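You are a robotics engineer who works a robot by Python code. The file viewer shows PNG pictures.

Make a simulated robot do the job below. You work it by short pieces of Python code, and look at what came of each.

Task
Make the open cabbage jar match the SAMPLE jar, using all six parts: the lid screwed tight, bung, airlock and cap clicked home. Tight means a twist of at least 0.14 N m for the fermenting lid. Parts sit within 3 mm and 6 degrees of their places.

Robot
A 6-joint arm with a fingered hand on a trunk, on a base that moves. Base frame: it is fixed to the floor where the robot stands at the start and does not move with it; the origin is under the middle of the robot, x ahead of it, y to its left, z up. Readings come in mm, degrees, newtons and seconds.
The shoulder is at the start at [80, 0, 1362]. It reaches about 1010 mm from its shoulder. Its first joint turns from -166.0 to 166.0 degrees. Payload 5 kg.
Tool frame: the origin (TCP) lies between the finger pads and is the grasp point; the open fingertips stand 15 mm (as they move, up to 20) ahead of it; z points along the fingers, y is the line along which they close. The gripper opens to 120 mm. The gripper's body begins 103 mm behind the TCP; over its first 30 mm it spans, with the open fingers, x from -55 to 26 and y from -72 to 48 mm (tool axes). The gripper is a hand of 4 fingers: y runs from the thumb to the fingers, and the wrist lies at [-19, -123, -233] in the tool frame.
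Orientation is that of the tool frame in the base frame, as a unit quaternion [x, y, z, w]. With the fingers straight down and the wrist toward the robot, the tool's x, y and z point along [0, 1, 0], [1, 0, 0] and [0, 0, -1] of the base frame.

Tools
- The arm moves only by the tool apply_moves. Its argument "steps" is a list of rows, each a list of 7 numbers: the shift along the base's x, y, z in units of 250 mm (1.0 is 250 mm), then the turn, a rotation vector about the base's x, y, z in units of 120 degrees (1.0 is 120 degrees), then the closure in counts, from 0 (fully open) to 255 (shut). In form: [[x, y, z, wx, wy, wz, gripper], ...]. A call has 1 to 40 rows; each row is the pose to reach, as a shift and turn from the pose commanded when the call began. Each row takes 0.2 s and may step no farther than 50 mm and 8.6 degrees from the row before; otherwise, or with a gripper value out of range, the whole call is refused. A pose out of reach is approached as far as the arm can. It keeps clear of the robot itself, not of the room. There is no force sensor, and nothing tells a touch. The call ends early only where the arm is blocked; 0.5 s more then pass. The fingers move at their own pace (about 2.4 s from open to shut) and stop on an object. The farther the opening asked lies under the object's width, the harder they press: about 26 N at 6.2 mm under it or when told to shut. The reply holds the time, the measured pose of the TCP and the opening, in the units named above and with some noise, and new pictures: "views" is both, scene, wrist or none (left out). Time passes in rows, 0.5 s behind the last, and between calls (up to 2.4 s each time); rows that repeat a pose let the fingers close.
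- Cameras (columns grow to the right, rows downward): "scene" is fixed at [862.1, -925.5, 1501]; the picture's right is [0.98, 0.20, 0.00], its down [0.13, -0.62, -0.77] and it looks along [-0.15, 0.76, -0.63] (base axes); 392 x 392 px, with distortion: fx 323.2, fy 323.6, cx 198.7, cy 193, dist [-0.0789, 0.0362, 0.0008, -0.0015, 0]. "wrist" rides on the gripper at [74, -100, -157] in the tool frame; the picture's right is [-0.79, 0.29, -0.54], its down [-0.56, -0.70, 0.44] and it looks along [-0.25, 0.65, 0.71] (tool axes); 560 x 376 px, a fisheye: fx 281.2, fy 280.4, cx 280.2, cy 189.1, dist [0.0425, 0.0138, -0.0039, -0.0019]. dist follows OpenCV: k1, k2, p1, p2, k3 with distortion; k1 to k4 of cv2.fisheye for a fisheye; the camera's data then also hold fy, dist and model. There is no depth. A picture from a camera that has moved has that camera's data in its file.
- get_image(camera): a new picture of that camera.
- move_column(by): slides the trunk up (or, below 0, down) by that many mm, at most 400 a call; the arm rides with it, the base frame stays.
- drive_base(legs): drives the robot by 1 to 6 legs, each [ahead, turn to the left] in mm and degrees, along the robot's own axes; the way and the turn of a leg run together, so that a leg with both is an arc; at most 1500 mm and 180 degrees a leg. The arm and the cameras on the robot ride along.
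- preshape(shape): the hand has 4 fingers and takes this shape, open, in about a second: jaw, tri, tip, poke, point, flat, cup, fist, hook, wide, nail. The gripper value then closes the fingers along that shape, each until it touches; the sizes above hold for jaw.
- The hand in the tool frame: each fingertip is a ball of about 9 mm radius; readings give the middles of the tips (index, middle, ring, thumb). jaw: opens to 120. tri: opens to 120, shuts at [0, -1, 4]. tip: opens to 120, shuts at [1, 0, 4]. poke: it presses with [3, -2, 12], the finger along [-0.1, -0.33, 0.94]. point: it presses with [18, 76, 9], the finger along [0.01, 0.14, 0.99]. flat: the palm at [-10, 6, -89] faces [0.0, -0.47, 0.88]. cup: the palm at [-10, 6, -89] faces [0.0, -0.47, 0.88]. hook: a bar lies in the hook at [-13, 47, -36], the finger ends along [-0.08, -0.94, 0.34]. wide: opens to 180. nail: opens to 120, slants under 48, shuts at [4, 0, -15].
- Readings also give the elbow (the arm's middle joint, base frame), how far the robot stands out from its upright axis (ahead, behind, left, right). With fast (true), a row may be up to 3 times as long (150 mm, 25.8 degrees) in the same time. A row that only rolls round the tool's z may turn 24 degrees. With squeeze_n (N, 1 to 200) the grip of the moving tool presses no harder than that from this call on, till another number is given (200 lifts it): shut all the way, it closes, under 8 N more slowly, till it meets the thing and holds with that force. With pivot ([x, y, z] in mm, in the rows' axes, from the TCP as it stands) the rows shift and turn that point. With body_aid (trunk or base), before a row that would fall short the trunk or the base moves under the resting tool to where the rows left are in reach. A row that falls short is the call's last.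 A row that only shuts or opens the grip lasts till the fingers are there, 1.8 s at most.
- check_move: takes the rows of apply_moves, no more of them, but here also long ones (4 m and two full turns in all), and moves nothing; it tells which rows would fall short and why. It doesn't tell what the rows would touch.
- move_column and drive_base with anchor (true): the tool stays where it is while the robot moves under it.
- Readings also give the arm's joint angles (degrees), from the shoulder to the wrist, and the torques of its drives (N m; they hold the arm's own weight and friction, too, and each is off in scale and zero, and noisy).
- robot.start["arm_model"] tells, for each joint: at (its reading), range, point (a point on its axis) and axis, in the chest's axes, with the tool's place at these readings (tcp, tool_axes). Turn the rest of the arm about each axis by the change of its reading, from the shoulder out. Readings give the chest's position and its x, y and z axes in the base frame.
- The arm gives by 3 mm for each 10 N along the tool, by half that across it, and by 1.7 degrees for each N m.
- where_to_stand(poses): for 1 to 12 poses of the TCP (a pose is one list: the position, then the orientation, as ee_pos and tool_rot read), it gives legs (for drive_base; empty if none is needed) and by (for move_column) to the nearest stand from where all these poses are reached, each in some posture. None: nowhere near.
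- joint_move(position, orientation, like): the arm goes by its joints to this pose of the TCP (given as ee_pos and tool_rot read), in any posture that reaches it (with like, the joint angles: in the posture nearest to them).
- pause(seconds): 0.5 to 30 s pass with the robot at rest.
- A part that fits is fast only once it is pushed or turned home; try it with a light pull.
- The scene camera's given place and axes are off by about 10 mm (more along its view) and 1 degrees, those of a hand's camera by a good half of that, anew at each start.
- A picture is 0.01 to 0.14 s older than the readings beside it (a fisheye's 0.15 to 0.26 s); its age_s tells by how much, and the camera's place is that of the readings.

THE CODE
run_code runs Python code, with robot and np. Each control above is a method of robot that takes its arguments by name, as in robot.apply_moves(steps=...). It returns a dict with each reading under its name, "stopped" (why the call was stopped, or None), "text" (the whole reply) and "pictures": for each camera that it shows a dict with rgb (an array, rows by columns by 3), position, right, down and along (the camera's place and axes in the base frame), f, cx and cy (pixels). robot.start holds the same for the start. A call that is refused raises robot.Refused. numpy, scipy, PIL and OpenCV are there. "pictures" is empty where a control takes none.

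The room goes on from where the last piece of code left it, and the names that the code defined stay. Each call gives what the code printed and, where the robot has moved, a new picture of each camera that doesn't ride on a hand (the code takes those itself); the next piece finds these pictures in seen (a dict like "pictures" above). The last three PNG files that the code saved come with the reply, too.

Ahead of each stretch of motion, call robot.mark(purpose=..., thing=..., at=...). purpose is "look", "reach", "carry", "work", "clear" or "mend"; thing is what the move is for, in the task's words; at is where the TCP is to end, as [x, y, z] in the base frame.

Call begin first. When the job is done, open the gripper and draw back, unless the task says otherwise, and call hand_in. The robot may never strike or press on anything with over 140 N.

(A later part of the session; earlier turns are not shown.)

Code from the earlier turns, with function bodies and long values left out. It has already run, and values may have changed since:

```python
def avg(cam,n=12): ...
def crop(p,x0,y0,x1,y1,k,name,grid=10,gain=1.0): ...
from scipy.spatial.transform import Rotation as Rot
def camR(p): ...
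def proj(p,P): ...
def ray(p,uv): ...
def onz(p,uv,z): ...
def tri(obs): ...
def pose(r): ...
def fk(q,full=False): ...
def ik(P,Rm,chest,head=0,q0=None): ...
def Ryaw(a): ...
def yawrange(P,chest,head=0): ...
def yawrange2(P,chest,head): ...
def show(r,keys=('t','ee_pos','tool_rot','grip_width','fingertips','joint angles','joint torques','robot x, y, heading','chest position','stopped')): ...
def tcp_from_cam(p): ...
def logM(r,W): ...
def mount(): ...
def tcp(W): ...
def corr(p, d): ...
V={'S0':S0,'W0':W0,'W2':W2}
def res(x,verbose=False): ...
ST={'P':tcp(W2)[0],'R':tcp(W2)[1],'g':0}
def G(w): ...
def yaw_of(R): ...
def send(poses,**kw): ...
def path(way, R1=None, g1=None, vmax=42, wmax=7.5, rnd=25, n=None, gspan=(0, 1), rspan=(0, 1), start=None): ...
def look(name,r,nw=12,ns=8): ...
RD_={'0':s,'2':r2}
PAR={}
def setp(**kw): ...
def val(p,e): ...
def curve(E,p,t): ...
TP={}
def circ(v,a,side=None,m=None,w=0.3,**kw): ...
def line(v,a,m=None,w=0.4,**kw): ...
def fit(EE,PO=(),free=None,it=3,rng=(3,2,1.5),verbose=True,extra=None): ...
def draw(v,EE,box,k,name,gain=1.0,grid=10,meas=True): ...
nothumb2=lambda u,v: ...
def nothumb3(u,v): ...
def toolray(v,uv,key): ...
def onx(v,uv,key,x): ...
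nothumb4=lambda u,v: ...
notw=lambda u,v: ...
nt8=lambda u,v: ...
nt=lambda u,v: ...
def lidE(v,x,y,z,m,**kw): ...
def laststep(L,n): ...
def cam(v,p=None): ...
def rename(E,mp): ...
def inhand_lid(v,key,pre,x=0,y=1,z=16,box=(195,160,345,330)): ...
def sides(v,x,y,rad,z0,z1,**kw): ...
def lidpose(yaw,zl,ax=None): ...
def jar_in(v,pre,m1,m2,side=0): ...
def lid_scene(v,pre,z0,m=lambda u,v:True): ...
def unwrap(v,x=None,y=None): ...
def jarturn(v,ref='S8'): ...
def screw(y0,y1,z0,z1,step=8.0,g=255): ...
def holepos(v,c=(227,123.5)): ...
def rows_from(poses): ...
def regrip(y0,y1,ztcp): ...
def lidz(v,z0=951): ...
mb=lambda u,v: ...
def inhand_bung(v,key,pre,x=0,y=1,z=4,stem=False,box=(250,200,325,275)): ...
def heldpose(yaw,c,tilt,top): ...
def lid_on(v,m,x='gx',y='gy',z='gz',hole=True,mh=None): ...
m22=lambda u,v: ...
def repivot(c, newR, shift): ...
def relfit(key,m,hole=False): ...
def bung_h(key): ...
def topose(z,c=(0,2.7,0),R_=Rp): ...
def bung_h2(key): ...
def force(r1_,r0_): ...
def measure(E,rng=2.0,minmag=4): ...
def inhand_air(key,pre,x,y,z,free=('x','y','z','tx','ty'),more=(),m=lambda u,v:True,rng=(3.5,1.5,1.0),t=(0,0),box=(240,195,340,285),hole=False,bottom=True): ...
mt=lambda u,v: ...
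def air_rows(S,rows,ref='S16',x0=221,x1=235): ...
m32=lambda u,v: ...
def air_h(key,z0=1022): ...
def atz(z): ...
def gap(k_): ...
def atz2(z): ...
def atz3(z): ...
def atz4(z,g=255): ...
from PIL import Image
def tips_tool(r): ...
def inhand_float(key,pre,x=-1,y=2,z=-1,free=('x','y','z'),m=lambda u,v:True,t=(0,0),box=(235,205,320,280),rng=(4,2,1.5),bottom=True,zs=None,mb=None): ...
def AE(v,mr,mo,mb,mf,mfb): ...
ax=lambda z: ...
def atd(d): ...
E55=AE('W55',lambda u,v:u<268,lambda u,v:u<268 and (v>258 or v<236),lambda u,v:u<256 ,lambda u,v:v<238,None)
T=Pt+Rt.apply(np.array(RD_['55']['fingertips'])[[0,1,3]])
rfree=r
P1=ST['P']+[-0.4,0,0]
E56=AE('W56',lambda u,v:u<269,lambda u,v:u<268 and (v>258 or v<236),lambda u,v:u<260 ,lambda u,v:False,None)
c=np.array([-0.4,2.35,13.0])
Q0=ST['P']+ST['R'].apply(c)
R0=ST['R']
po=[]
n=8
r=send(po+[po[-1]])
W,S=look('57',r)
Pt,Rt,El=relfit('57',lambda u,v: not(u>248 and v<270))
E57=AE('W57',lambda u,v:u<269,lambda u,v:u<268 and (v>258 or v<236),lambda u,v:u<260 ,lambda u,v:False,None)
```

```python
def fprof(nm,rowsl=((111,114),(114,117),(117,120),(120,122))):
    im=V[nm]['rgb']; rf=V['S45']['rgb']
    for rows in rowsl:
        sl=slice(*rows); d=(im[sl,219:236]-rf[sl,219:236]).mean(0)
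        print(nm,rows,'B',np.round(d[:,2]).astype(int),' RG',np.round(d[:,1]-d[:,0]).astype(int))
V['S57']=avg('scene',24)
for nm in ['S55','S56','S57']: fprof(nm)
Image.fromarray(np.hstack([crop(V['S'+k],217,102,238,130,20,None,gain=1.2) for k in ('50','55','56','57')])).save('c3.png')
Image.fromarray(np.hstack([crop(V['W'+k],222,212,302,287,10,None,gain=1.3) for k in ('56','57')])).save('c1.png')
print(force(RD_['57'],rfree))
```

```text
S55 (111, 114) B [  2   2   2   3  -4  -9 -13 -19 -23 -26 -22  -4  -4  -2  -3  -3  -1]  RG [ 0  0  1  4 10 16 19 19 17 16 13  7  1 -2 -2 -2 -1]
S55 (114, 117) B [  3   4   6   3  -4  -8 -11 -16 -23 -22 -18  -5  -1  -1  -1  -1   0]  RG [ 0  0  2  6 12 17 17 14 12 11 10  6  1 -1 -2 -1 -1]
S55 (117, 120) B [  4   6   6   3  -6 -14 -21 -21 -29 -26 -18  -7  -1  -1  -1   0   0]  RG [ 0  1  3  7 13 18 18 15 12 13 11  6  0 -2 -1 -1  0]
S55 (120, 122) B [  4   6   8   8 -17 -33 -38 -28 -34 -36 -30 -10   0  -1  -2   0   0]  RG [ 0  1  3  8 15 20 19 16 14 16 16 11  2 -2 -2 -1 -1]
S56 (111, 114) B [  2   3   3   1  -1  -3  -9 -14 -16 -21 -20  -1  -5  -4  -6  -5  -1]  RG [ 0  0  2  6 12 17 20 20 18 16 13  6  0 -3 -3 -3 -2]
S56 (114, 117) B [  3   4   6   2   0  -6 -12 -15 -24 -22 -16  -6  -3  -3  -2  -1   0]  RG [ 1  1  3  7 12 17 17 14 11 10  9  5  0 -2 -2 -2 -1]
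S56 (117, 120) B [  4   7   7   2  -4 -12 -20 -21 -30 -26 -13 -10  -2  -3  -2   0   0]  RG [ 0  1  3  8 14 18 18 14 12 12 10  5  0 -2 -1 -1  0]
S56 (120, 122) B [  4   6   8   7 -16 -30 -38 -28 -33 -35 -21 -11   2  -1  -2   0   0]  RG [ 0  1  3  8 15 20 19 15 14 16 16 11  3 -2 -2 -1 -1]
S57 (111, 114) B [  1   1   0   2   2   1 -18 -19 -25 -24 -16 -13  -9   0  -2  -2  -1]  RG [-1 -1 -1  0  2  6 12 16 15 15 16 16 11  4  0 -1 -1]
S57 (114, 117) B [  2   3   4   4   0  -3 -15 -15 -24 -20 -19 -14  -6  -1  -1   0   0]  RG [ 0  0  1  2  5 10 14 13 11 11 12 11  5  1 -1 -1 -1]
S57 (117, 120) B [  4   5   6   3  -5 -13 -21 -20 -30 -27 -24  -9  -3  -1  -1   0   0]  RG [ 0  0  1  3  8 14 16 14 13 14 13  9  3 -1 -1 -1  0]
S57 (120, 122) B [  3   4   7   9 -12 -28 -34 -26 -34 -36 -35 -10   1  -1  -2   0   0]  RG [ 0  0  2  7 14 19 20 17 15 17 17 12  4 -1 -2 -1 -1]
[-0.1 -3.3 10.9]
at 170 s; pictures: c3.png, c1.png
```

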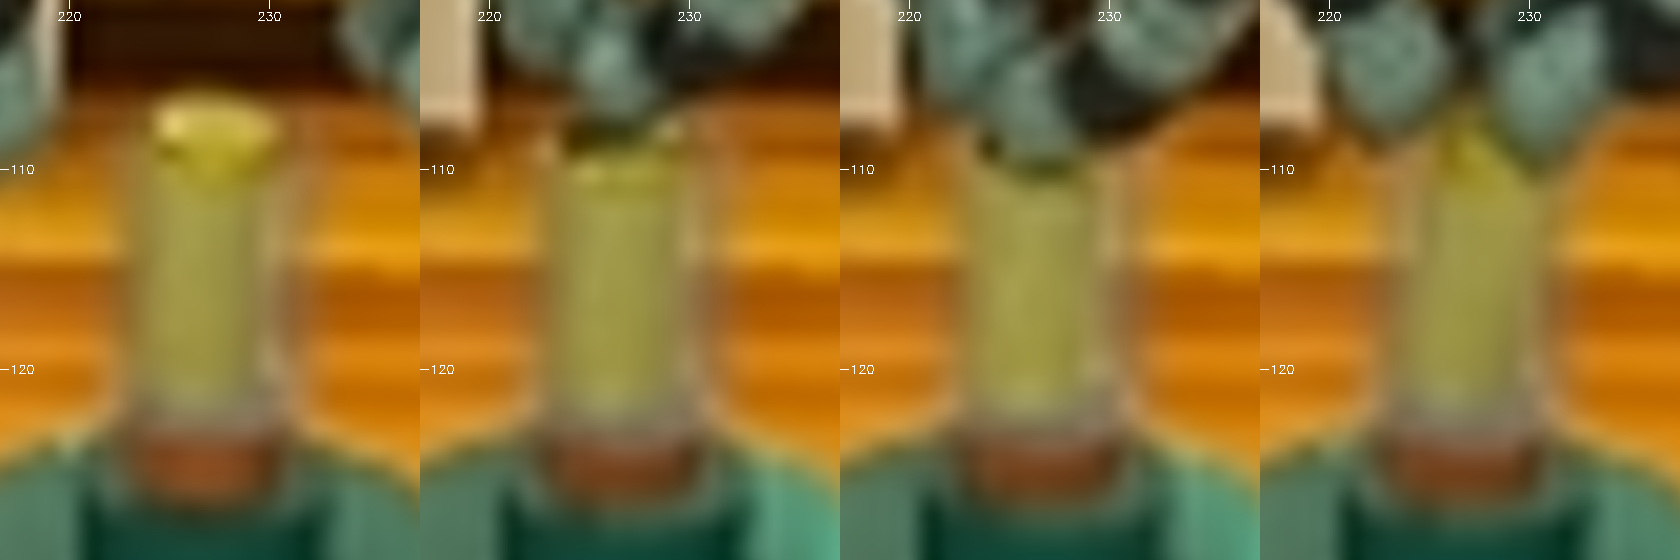

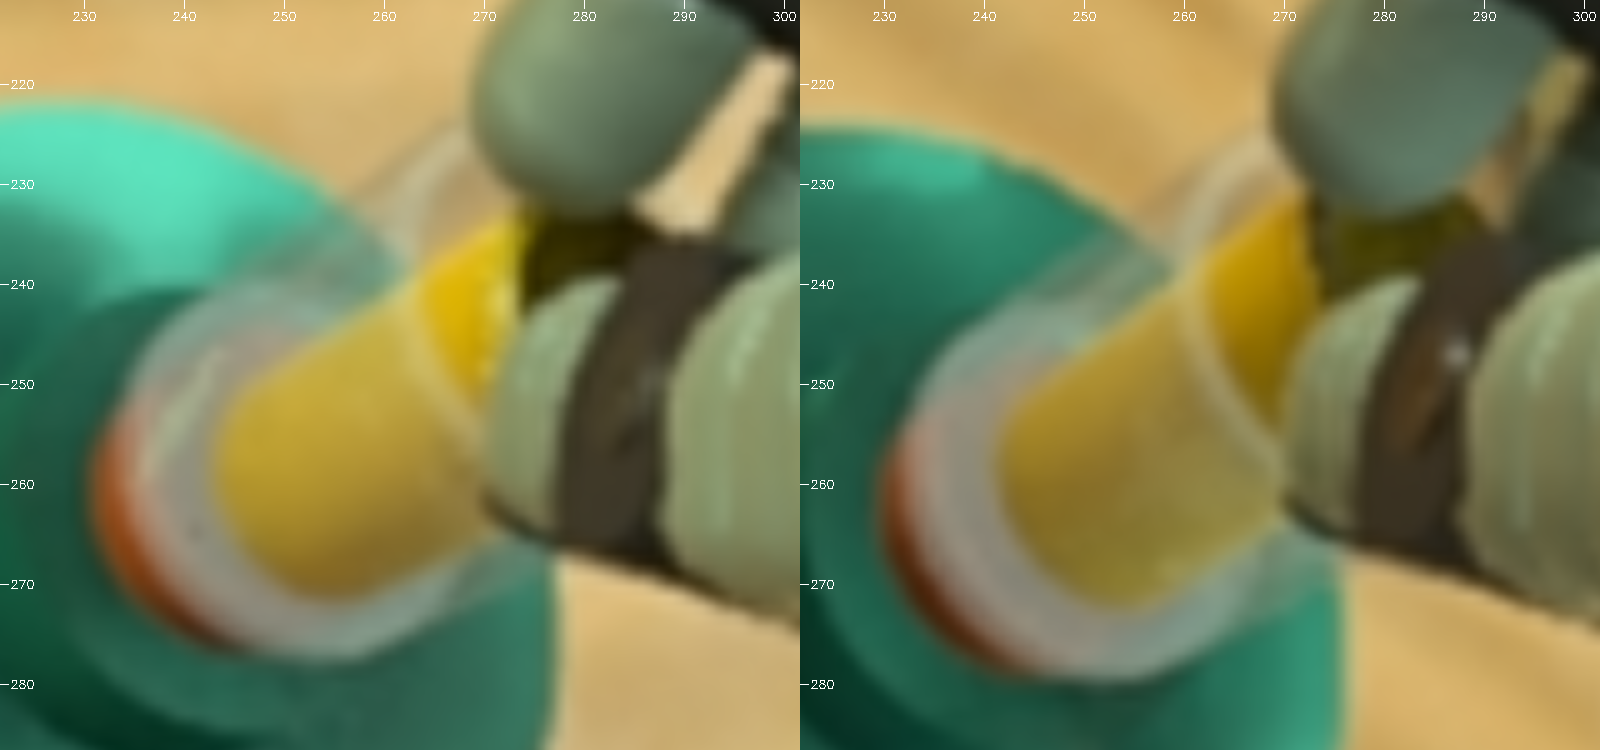

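```python
P0=ST['P'].copy(); R0=ST['R']; g=ST['g']
R1=Ryaw(12)
po=[(P0+[-1.3,0,1.3],R0,g),(P0+[-2.8,0,2.8],R0,g),(P0+[-3.6,0,5.5],R0,g),(P0+[-3.6,0,12],R0,g),(P0+[-3.6,0,22],R0,G(12))]
robot.mark(purpose='clear',thing='yellow float of the airlock',at=[float(x) for x in po[-1][0].round(1)])
r=send(po); show(r)
W,S=look('58',r,ns=20); TP['58']=tcp(W); print(gap('58'))
for nm in ['S55','S58']: fprof(nm)
Pt,Rt,El=relfit('58',lambda u,v: not(u>240 and v<280))
print(Pt)
PAR['qx3'],PAR['qy3'],PAR['qx2'],PAR['qy2']=759.0,67.0,759,67
E58=AE('W58',lambda u,v:u<268,lambda u,v:u<266 and (v>262 or v<240),lambda u,v:u<252 ,lambda u,v:u<268,None)
fit(E58,free=['px','py','bx2','by2','qx3','qy3'],rng=(3,2,1.5),verbose=2)
draw('W58',El+E58,(205,210,300,300),10,'b.png',gain=1.2)
print('bottom off',np.array([PAR['qx3'],PAR['qy3']])-ax(PAR['qz3']))
Image.fromarray(np.hstack([crop(V['S'+k],217,102,238,130,20,None,gain=1.2) for k in ('50','55','57','58')])).save('c3.png')
```

```text
t 171.0
ee_pos [753.2, 68.3, 1060.5]
tool_rot [0.608, 0.793, 0.025, 0.022]
grip_width 11.1
fingertips [[11.4, 15.6, 4.9], [-12.4, 15.6, 5.2], [-32.7, -7.5, -66.4], [-0.2, -15.6, 4.4]]
joint angles [-83.0, 13.2, 0.0, 111.8, -15.1, -86.8, 18.8]
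joint torques [-0.35, 18.41, -0.24, 7.33, -0.53, 0.81, -0.12]
robot x, y, heading [229.1, -195.0, -44.8]
chest position [229.0, -196.9, 1508.8]
stopped None
tcp(cam) [ 753.2   67.4 1059.5] cmd [ 753.9   67.1 1059. ] rot err [-0.11 -0.37  0.01] yaw 15.0
[58 56 58 52 42]
S55 (111, 114) B [  2   2   2   3  -4  -9 -13 -19 -23 -26 -22  -4  -4  -2  -3  -3  -1]  RG [ 0  0  1  4 10 16 19 19 17 16 13  7  1 -2 -2 -2 -1]
S55 (114, 117) B [  3   4   6   3  -4  -8 -11 -16 -23 -22 -18  -5  -1  -1  -1  -1   0]  RG [ 0  0  2  6 12 17 17 14 12 11 10  6  1 -1 -2 -1 -1]
S55 (117, 120) B [  4   6   6   3  -6 -14 -21 -21 -29 -26 -18  -7  -1  -1  -1   0   0]  RG [ 0  1  3  7 13 18 18 15 12 13 11  6  0 -2 -1 -1  0]
S55 (120, 122) B [  4   6   8   8 -17 -33 -38 -28 -34 -36 -30 -10   0  -1  -2   0   0]  RG [ 0  1  3  8 15 20 19 16 14 16 16 11  2 -2 -2 -1 -1]
S58 (111, 114) B [  1   2   2   2  -2 -10 -16 -21 -25 -27 -24  -6  -4  -2  -3  -2   0]  RG [ 0  0  1  3  8 14 17 17 16 15 13  8  2 -1 -2 -2 -1]
S58 (114, 117) B [  3   4   5   3  -1  -8 -14 -16 -22 -19 -20  -5  -2  -2  -1   0   0]  RG [ 0  0  2  6 10 15 16 13 11 10 10  6  1 -1 -2 -1 -1]
S58 (117, 120) B [  4   5   6   3  -6 -14 -22 -21 -29 -26 -20  -8  -1  -2  -1   0   0]  RG [ 0  1  2  6 11 16 17 14 12 12 11  6  1 -1 -1 -1 -1]
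S58 (120, 122) B [  3   4   7   8 -15 -33 -38 -28 -34 -36 -32 -11   1   1  -2   0   0]  RG [ 0  1  3  7 14 19 18 15 14 16 16 11  3 -2 -2 -1 -1]
W58 ('gx', 'gy', 'gz', 'lr') 37 mean 0.03 rms 0.31
W58 ('gx', 'gy', 'gz+lzb-lz', 'lrb') 19 mean 0.07 rms 0.48
W58 ('gx', 'gy', 'gz', 'lrb') 21 mean 0.08 rms 0.45

W58nx=-0.62±0.17, W58ny=0.40±0.09, W58nz=1.04±0.37
[ 752.58551707   67.75620603 1060.53879049]
W58 ('px', 'py', 'pz', 'ari') 21 mean 0.04 rms 0.15
W58 ('px', 'py', 'pz', 'aro2') 11 mean -0.14 rms 0.28
W58 ('bx2', 'by2', 'bz2', 'arb') 22 mean -0.12 rms 0.36
W58 ('qx2', 'qy2', 'qz2', 'frt') 2 mean 0.81 rms 0.10
W58 ('qx3', 'qy3', 'qz3', 'frb') 14 mean -0.00 rms 0.10

px=761.07±0.10, py=67.16±0.08, bx2=760.65±0.11, by2=67.06±0.16, qx3=759.03±0.08, qy3=66.81±0.09
bottom off [-1.66103518 -0.26333599]
at 171 s; pictures: scene, b.png, c3.png
```

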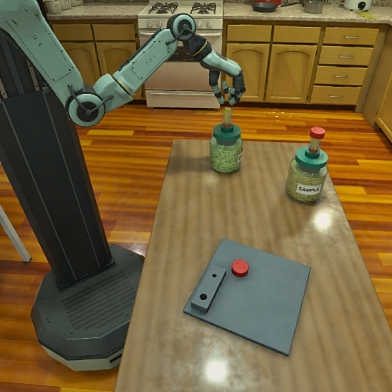

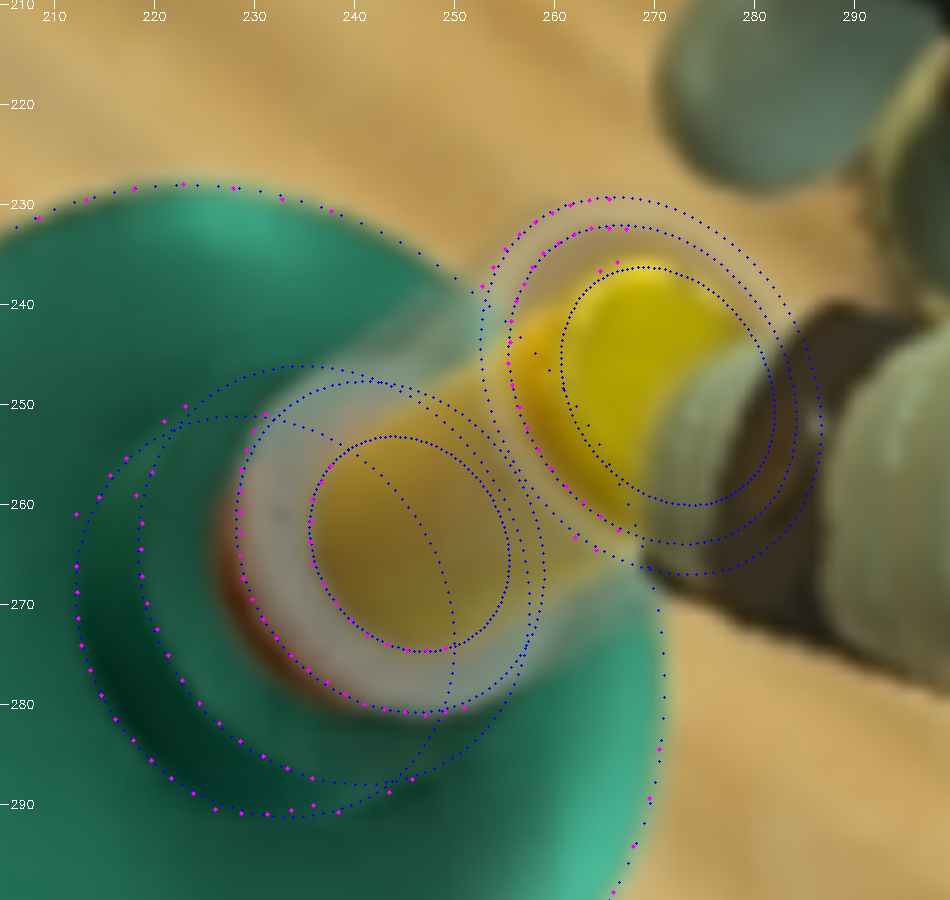

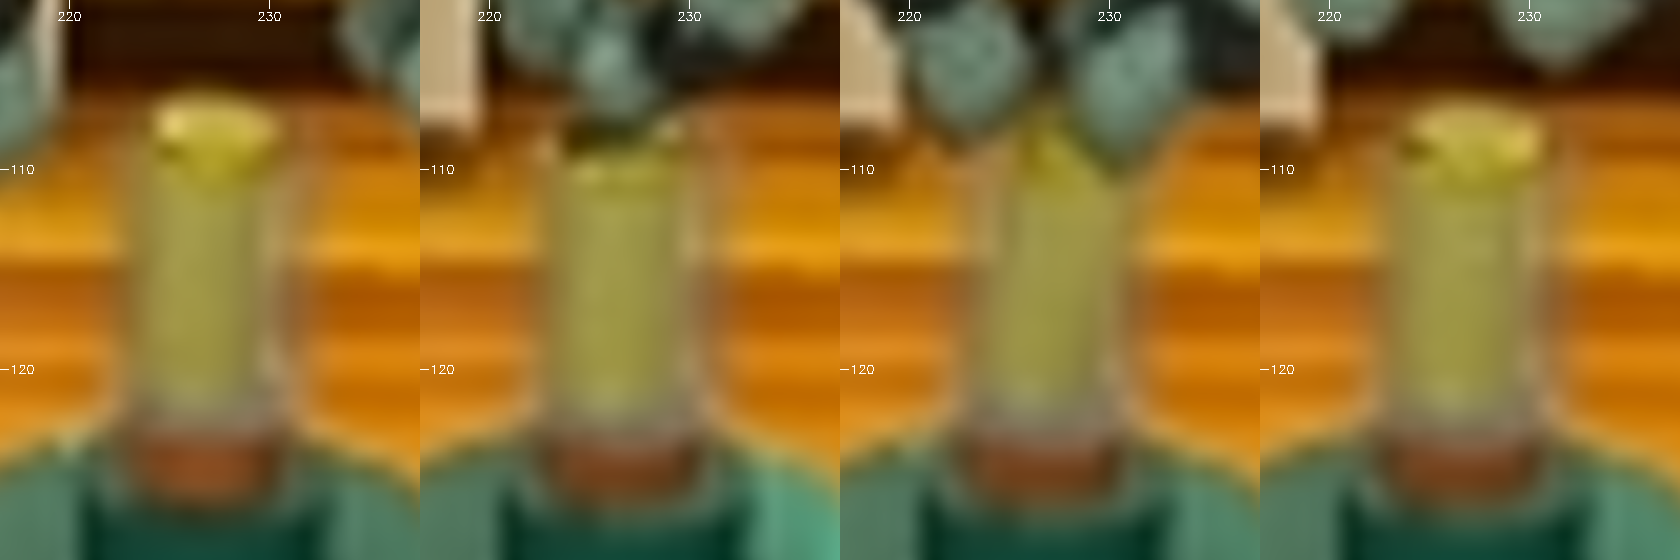

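```python
Rc=Ryaw(-14)
Pc=np.array([862.4,-407.1,829.0])-Rc.apply([-2.5,2.0,0])
po=path([[765,15,1068],[815,-220,1020],[Pc[0],Pc[1],885],Pc],R1=Rc,g1=G(54),rnd=[25,130,42],rspan=(0.05,0.85),gspan=(0.1,0.6))
for p in po: print(p[0].round(1),round(yaw_of(p[1]),1),round(p[2]))
chk=robot.check_move(steps=rows_from(po))['text']; print(chk)
if 'every row is in reach' in chk:
    robot.mark(purpose='reach',thing='red cap',at=[float(x) for x in Pc.round(1)])
    r=send(po+[po[-1]]); show(r)
    W,S=look('59',r); TP['59']=tcp(W); print(gap('59'))
    crop(W,220,170,360,310,7,'c1.png')
    crop(S,210,225,270,290,14,'c2.png')
```

```text
[ 754.8   63.  1059.7] 15.0 230
[ 757.4   50.6 1061.8] 15.0 229
[ 761.8   29.9 1065.1] 14.4 219
[ 768.     0.7 1064.7] 12.5 210
[ 775.9  -36.  1057.6] 10.1 200
[ 784.1  -75.  1049.6] 7.6 191
[ 792.4 -113.9 1041.5] 5.0 182
[ 800.8 -152.4 1031.4] 2.5 172
[ 809.1 -190.  1018.7] -0.0 163
[ 817.5 -226.6 1003.2] -2.6 153
[ 825.8 -261.9  984.9] -5.1 144
[ 834.  -295.7  964. ] -7.7 140
[ 842.  -328.1  940.8] -10.2 140
[ 850.1 -360.2  917.2] -12.8 140
[ 857.2 -388.9  893.2] -14.0 140
[ 860.8 -403.   867.4] -14.0 140
[ 861.1 -404.2  846.1] -14.0 140
[ 861.1 -404.2  833.3] -14.0 140
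[ 861.1 -404.2  829. ] -14.0 140
every row is in reach
fingertips at the last pose, as now bent (base frame): [[878.0, -397.0, 824.0], [874.0, -419.0, 824.0], [845.0, -434.0, 895.0], [846.0, -400.0, 825.0]]
t 175.2
ee_pos [860.3, -402.7, 826.7]
tool_rot [0.788, 0.616, 0.001, 0.001]
grip_width 53.0
fingertips [[11.7, 36.2, 4.8], [-11.4, 36.4, 5.5], [-32.7, -7.5, -66.4], [0.1, -36.8, 4.3]]
joint angles [-27.5, 13.7, 0.0, 72.4, 2.7, -49.1, -4.4]
joint torques [-0.35, 19.69, -0.53, 7.0, 0.11, 0.81, -0.05]
robot x, y, heading [229.1, -195.0, -44.8]
chest position [229.2, -196.9, 1508.9]
stopped None
tcp(cam) [ 861.2 -403.7  827.7] cmd [ 861.1 -404.2  829. ] rot err [-0.02 -0.11  0.1 ] yaw -13.9
[60 60 92 79 47]
at 175 s; pictures: scene, c1.png, c2.png
```

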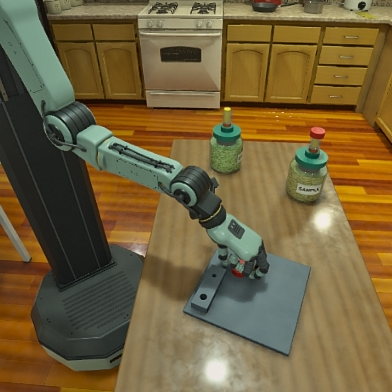

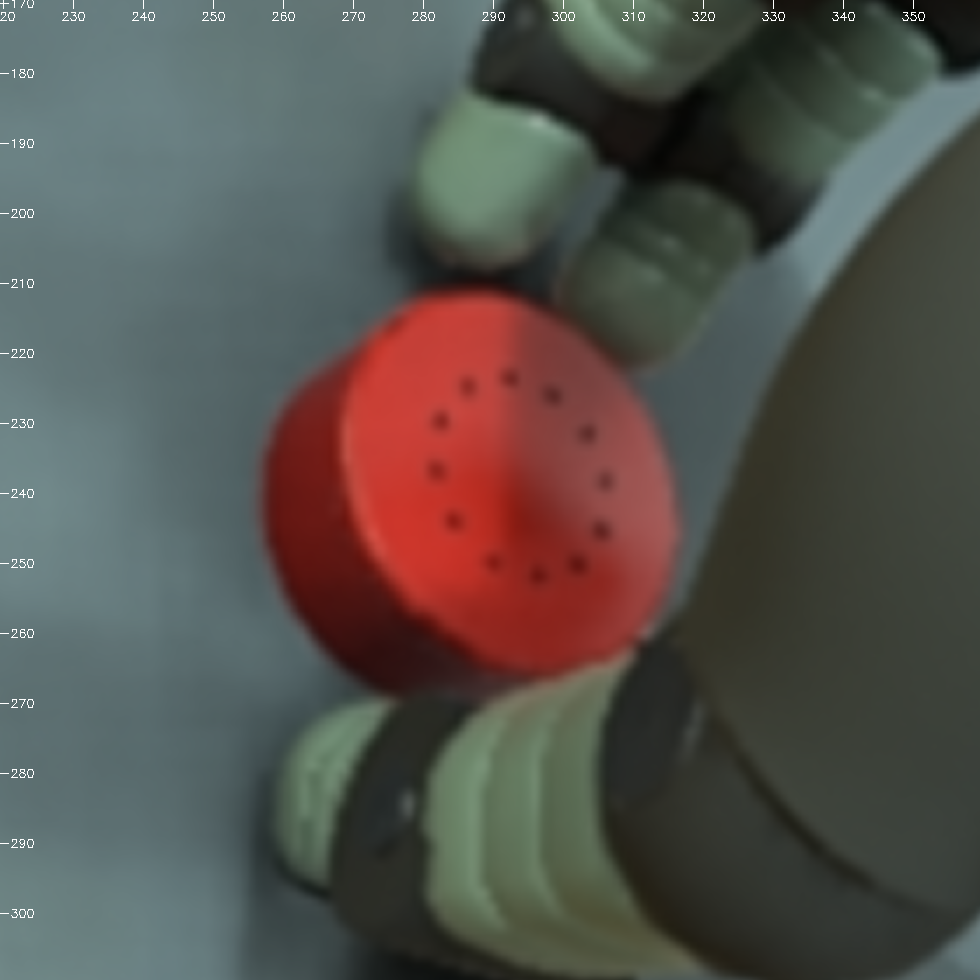

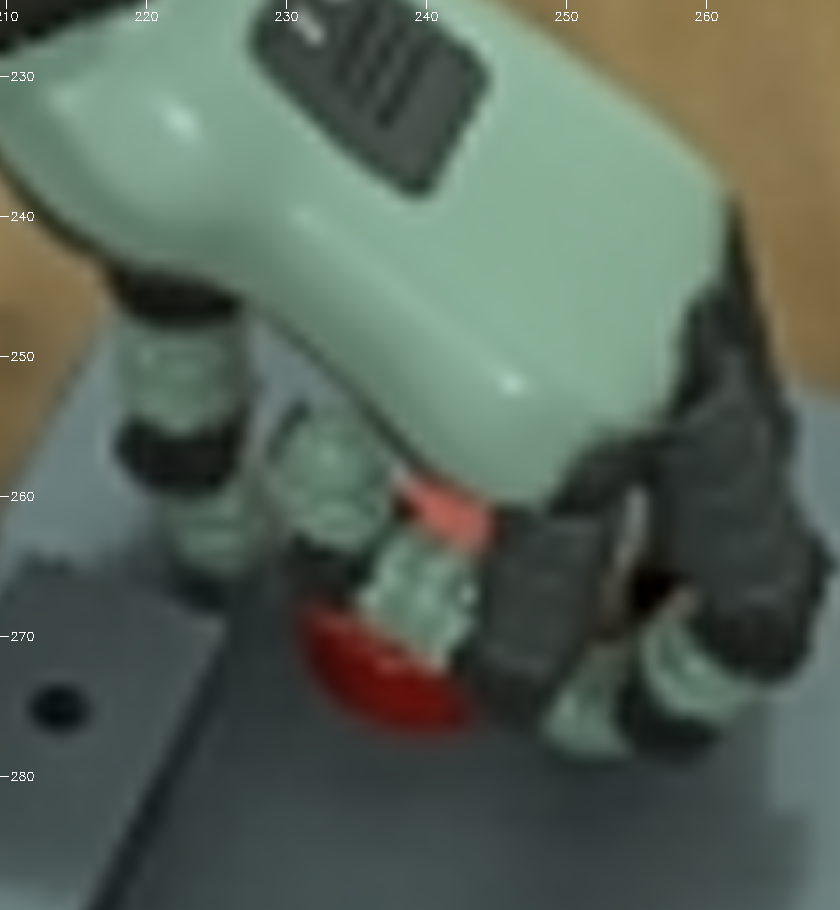

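```python
setp(cH=18.0,crb=21.2)
E=[]
for v in ['W30','W31','W16','W17']:
    E+=[circ(v,('cx','cy','cz','cr'),w=.3), circ(v,('cx','cy','cz-cH','crb'),side='near',w=.3)]
E+=[circ('S44',('cx','cy','cz','cr'),w=.25),circ('S44',('cx','cy','cz-cH','crb'),side='near',w=.3)]
fit(E,free=['cx','cy','cz','cr','cH','crb'],verbose=2,rng=(4,2,1.5))
uv=proj(cam('W31'),np.array([[PAR['cx'],PAR['cy'],820]]))[0].astype(int)
draw('W31',E,(uv[0]-45,uv[1]-45,uv[0]+45,uv[1]+45),9,'c1.png')
def inhand_cap(key,pre,x=-1,y=2,z=-1,free=('x','y','z'),m=lambda u,v:True,t=(0,0),box=(245,200,330,280),rng=(4,2,1.5),zs=None,mb=None,more=()):
    setp(**{pre+'x':x,pre+'y':y,pre+'z':(z,zs) if zs else z,pre+'tx':(t[0],5),pre+'ty':(t[1],5)})
    v='W'+key+'t'; V[v]=V['W'+key]
    kw=dict(tool=key,tilt=(pre+'tx',pre+'ty',pre+'z')); a=(pre+'x',pre+'y')
    E=[circ(v,a+(pre+'z','cr'),w=.3,m=m,**kw),circ(v,a+(pre+'z+cH','crb'),side='near',w=.3,m=mb or m,**kw)]
    fit(E,free=[pre+k for k in free]+list(more),verbose=2,rng=rng,it=len(rng))
    draw(v,E,box,11,'a.png',gain=1.1); return E
E=inhand_cap('59','c59',m=lambda u,v:v<263)
Pt,Rt=TP['59']; print(Pt+Rt.apply([PAR['c59x'],PAR['c59y'],PAR['c59z']]))
```

```text
W30 ('cx', 'cy', 'cz', 'cr') 50 mean 0.08 rms 0.20
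W30 ('cx', 'cy', 'cz-cH', 'crb') 23 mean 0.04 rms 0.16
W31 ('cx', 'cy', 'cz', 'cr') 50 mean 0.01 rms 0.23
W31 ('cx', 'cy', 'cz-cH', 'crb') 23 mean -0.06 rms 0.12
W16 ('cx', 'cy', 'cz', 'cr') 50 mean -0.10 rms 0.32
W16 ('cx', 'cy', 'cz-cH', 'crb') 22 mean -0.05 rms 0.13
W17 ('cx', 'cy', 'cz', 'cr') 50 mean -0.01 rms 0.26
W17 ('cx', 'cy', 'cz-cH', 'crb') 23 mean 0.04 rms 0.12
S44 ('cx', 'cy', 'cz', 'cr') 23 mean -0.22 rms 0.31
S44 ('cx', 'cy', 'cz-cH', 'crb') 10 mean 0.21 rms 0.14

cx=861.70±0.11, cy=-406.56±0.03, cz=827.84±0.13, cr=21.10±0.03, cH=16.98±0.17, crb=21.18±0.08
W59t ('c59x', 'c59y', 'c59z', 'cr') 39 mean -0.05 rms 0.41
W59t ('c59x', 'c59y', 'c59z+cH', 'crb') 14 mean 0.13 rms 0.17

c59x=-2.38±0.16, c59y=2.11±0.28, c59z=0.92±0.38
[ 862.68522021 -406.504179    826.76080452]
at 175 s; pictures: c1.png, a.png
```

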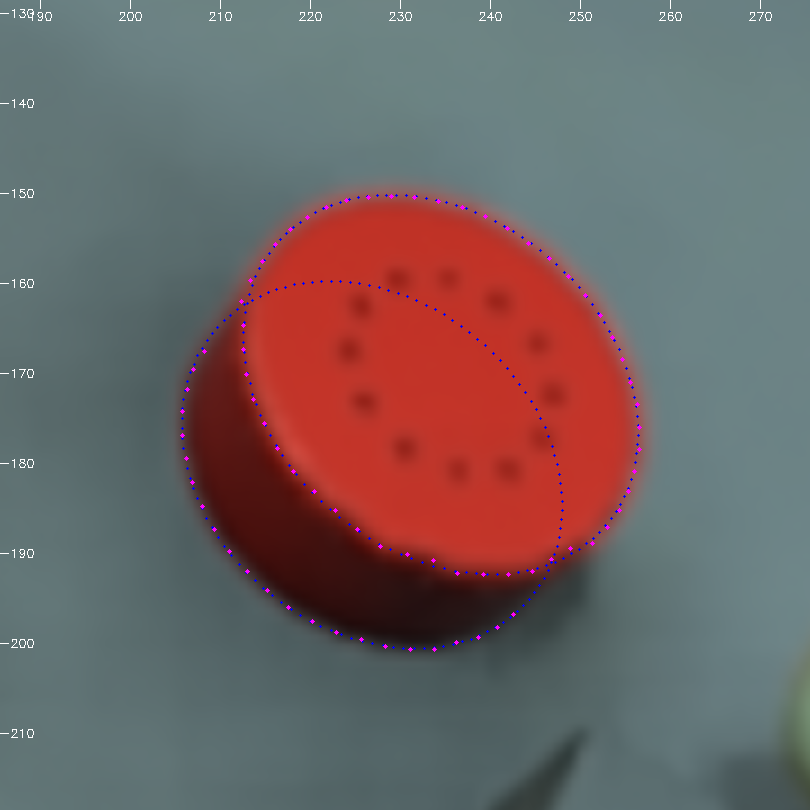

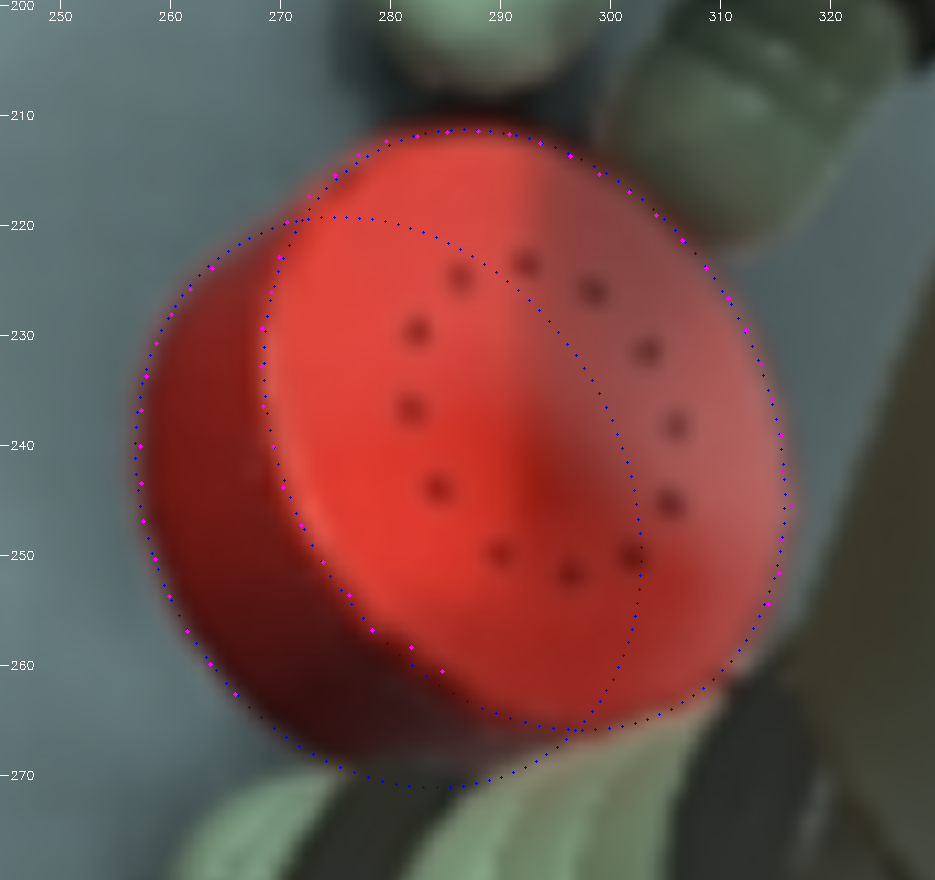

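```python
P1=ST['P']+ST['R'].apply([-0.3,0,0.6])
robot.mark(purpose='reach',thing='red cap',at=[float(x) for x in P1.round(1)])
r=send([(P1,ST['R'],G(45)),(P1,ST['R'],255)],squeeze_n=24); show(r)
W,S=look('60',r); TP['60']=tcp(W)
E=inhand_cap('60','c60',x=-2,y=2,z=0.3,zs=1.0,free=('x','y','z','tx','ty'),m=lambda u,v:v<252)
crop(W,220,170,360,310,7,'c1.png')
```

```text
t 176.7
ee_pos [860.1, -404.2, 826.9]
tool_rot [0.788, 0.616, 0.002, 0.001]
grip_width 37.3
fingertips [[11.6, 27.1, 4.1], [-11.5, 29.0, 3.9], [-32.9, -7.9, -73.2], [0.9, -24.7, 1.5]]
joint angles [-27.4, 13.7, 0.0, 72.3, 2.7, -49.0, -4.5]
joint torques [-0.87, 18.93, -0.79, 7.97, -0.02, 0.65, -0.12]
robot x, y, heading [229.1, -195.0, -44.8]
chest position [229.1, -197.0, 1508.9]
stopped None
tcp(cam) [ 860.7 -404.8  827.1] cmd [ 861.  -404.5  828.4] rot err [-0.05 -0.1  -0.05] yaw -14.0
W60t ('c60x', 'c60y', 'c60z', 'cr') 36 mean -0.00 rms 0.31
W60t ('c60x', 'c60y', 'c60z+cH', 'crb') 11 mean -0.03 rms 0.06

c60x=-3.71±0.22, c60y=4.85±0.43, c60z=-1.23±0.57, c60tx=1.78±0.45, c60ty=-0.78±0.41
at 177 s; pictures: scene, a.png, c1.png
```

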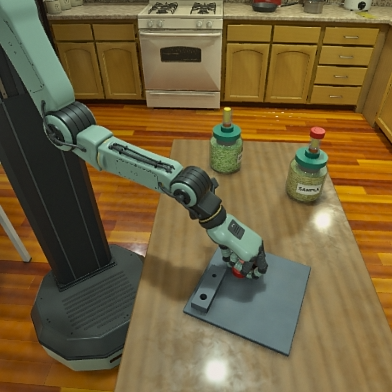

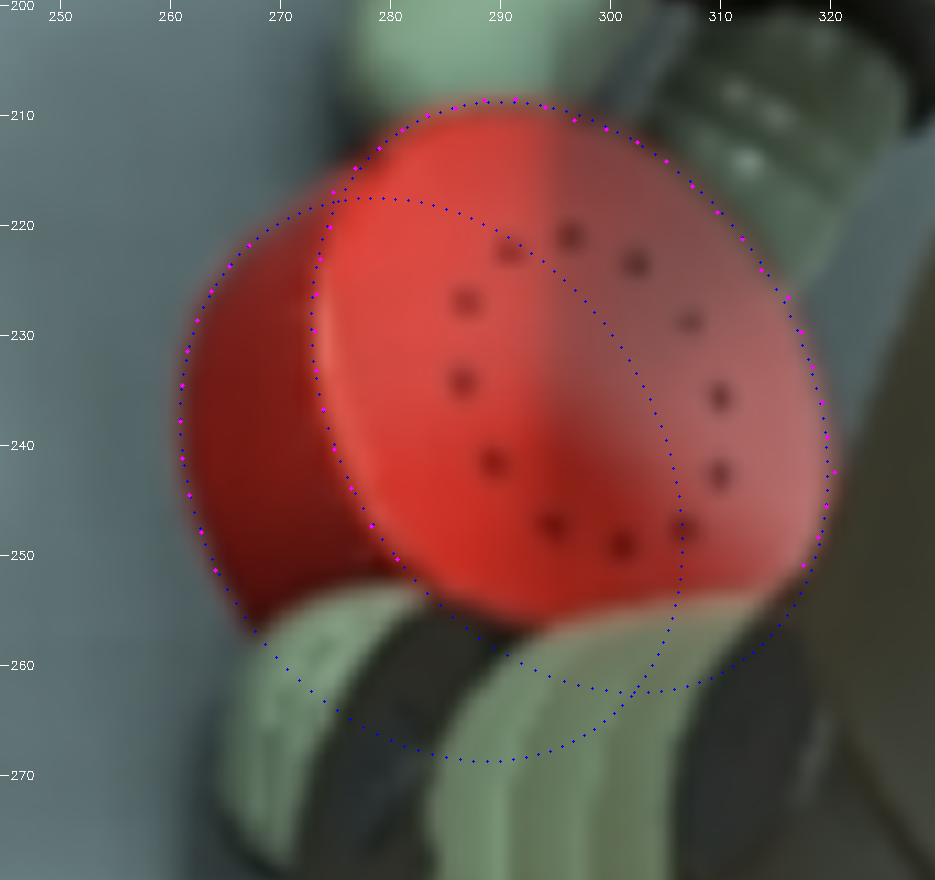

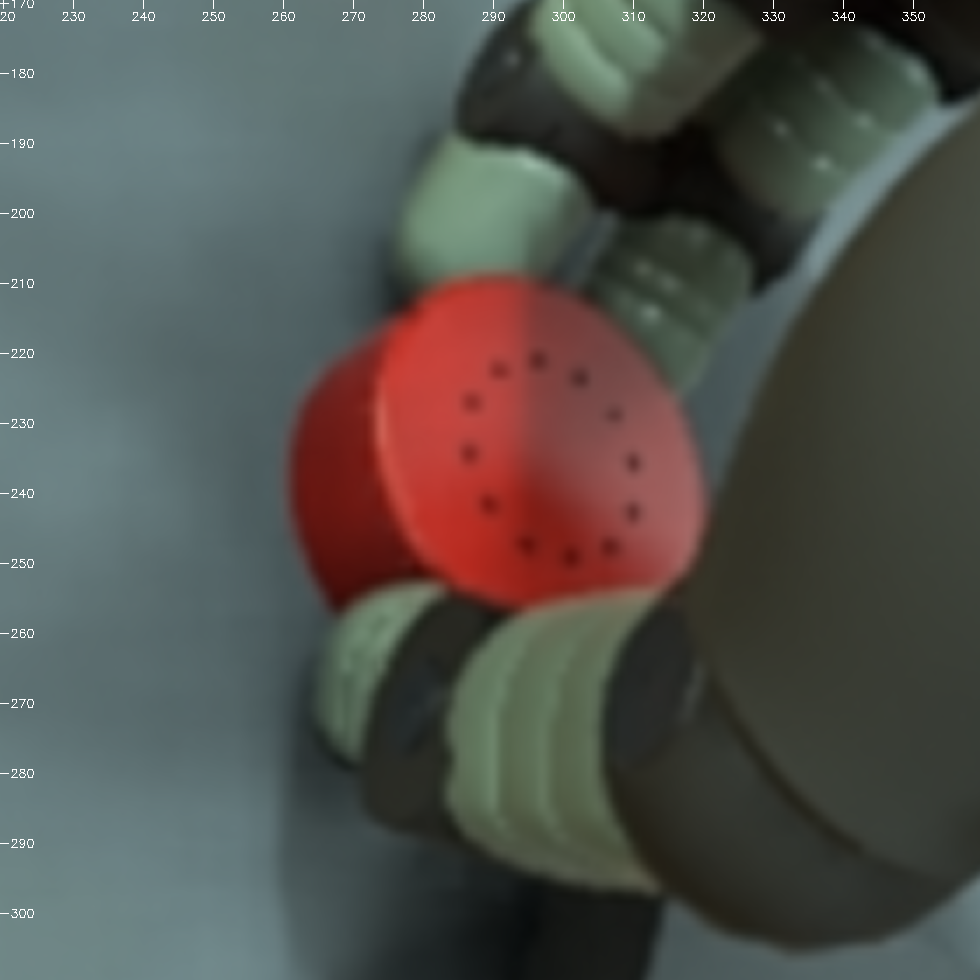

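```python
Ph,Rh=heldpose(28,[-3.7,4.85,-1.2],(1.3,-0.4),[762.2,67.55,1049.5])
print(Ph)
P0=ST['P']
po=path([[P0[0],P0[1],890],[812,-195,1035],[Ph[0],Ph[1],1083],Ph],R1=Rh,rnd=[40,130,28],rspan=(0.1,0.88))
for p in po: print(p[0].round(1),round(yaw_of(p[1]),1),round(p[2]))
robot.mark(purpose='carry',thing='red cap',at=[float(x) for x in Ph.round(1)])
r=send(po+[po[-1]]); show(r)
W,S=look('61',r,ns=16); TP['61']=tcp(W); print(gap('61'))
E=inhand_cap('61','c61',x=-3.7,y=4.85,z=-1.2,zs=1.0,free=('x','y','z','tx','ty'),m=lambda u,v:v<250,t=(1.3,-0.4))
crop(W,210,185,340,305,8,'c1.png',gain=1.2)
crop(S,205,85,255,145,16,'c2.png')
```

```text
[ 756.2014701    68.56085448 1048.21613388]
[ 861.  -404.5  832.5] -14.0 255
[ 861.  -404.5  844.7] -14.0 255
[ 860.9 -404.2  865. ] -14.0 255
[ 858.6 -394.2  891.2] -13.6 255
[ 852.4 -367.7  915.5] -10.4 255
[ 844.7 -334.9  938.2] -6.8 255
[ 837.  -302.   960.9] -3.2 255
[ 829.2 -268.5  982.6] 0.4 255
[ 821.3 -233.7 1002.1] 3.9 255
[ 813.2 -197.6 1019.2] 7.5 255
[ 805.  -160.5 1033.8] 11.1 255
[ 796.8 -122.5 1045.6] 14.7 255
[ 788.5  -83.8 1055. ] 18.3 255
[ 780.2  -44.6 1062.4] 21.9 255
[ 771.9   -5.5 1069.5] 25.5 255
[ 764.4   29.8 1075.9] 28.0 255
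[ 758.6   57.4 1078.7] 28.0 255
[ 756.2   68.6 1064.5] 28.0 255
[ 756.2   68.6 1052.3] 28.0 255
[ 756.2   68.6 1048.2] 28.0 255
t 181.0
ee_pos [758.7, 70.5, 1048.8]
tool_rot [0.517, 0.856, 0.009, 0.002]
grip_width 35.7
fingertips [[10.2, 27.0, 5.5], [-11.5, 29.0, 3.9], [-33.8, -4.3, -78.0], [1.1, -24.0, 2.1]]
joint angles [-78.5, 14.1, 0.0, 109.4, -3.4, -85.6, 5.2]
joint torques [1.24, 18.5, -0.1, 7.29, -0.05, 1.01, -0.14]
robot x, y, heading [229.2, -195.0, -44.8]
chest position [229.2, -196.8, 1508.9]
stopped None
tcp(cam) [ 756.    70.7 1045.7] cmd [ 756.2   68.6 1048.2] rot err [-0.11  0.28 -0.31] yaw 27.7
[58 56 58 52 42]
W61t ('c61x', 'c61y', 'c61z', 'cr') 31 mean 0.04 rms 0.40
W61t ('c61x', 'c61y', 'c61z+cH', 'crb') 10 mean -0.08 rms 0.25

c61x=-3.70±0.28, c61y=4.78±0.56, c61z=-0.80±0.72, c61tx=3.32±0.73, c61ty=-2.62±0.49
at 181 s; pictures: scene, a.png, c1.png, c2.png
```

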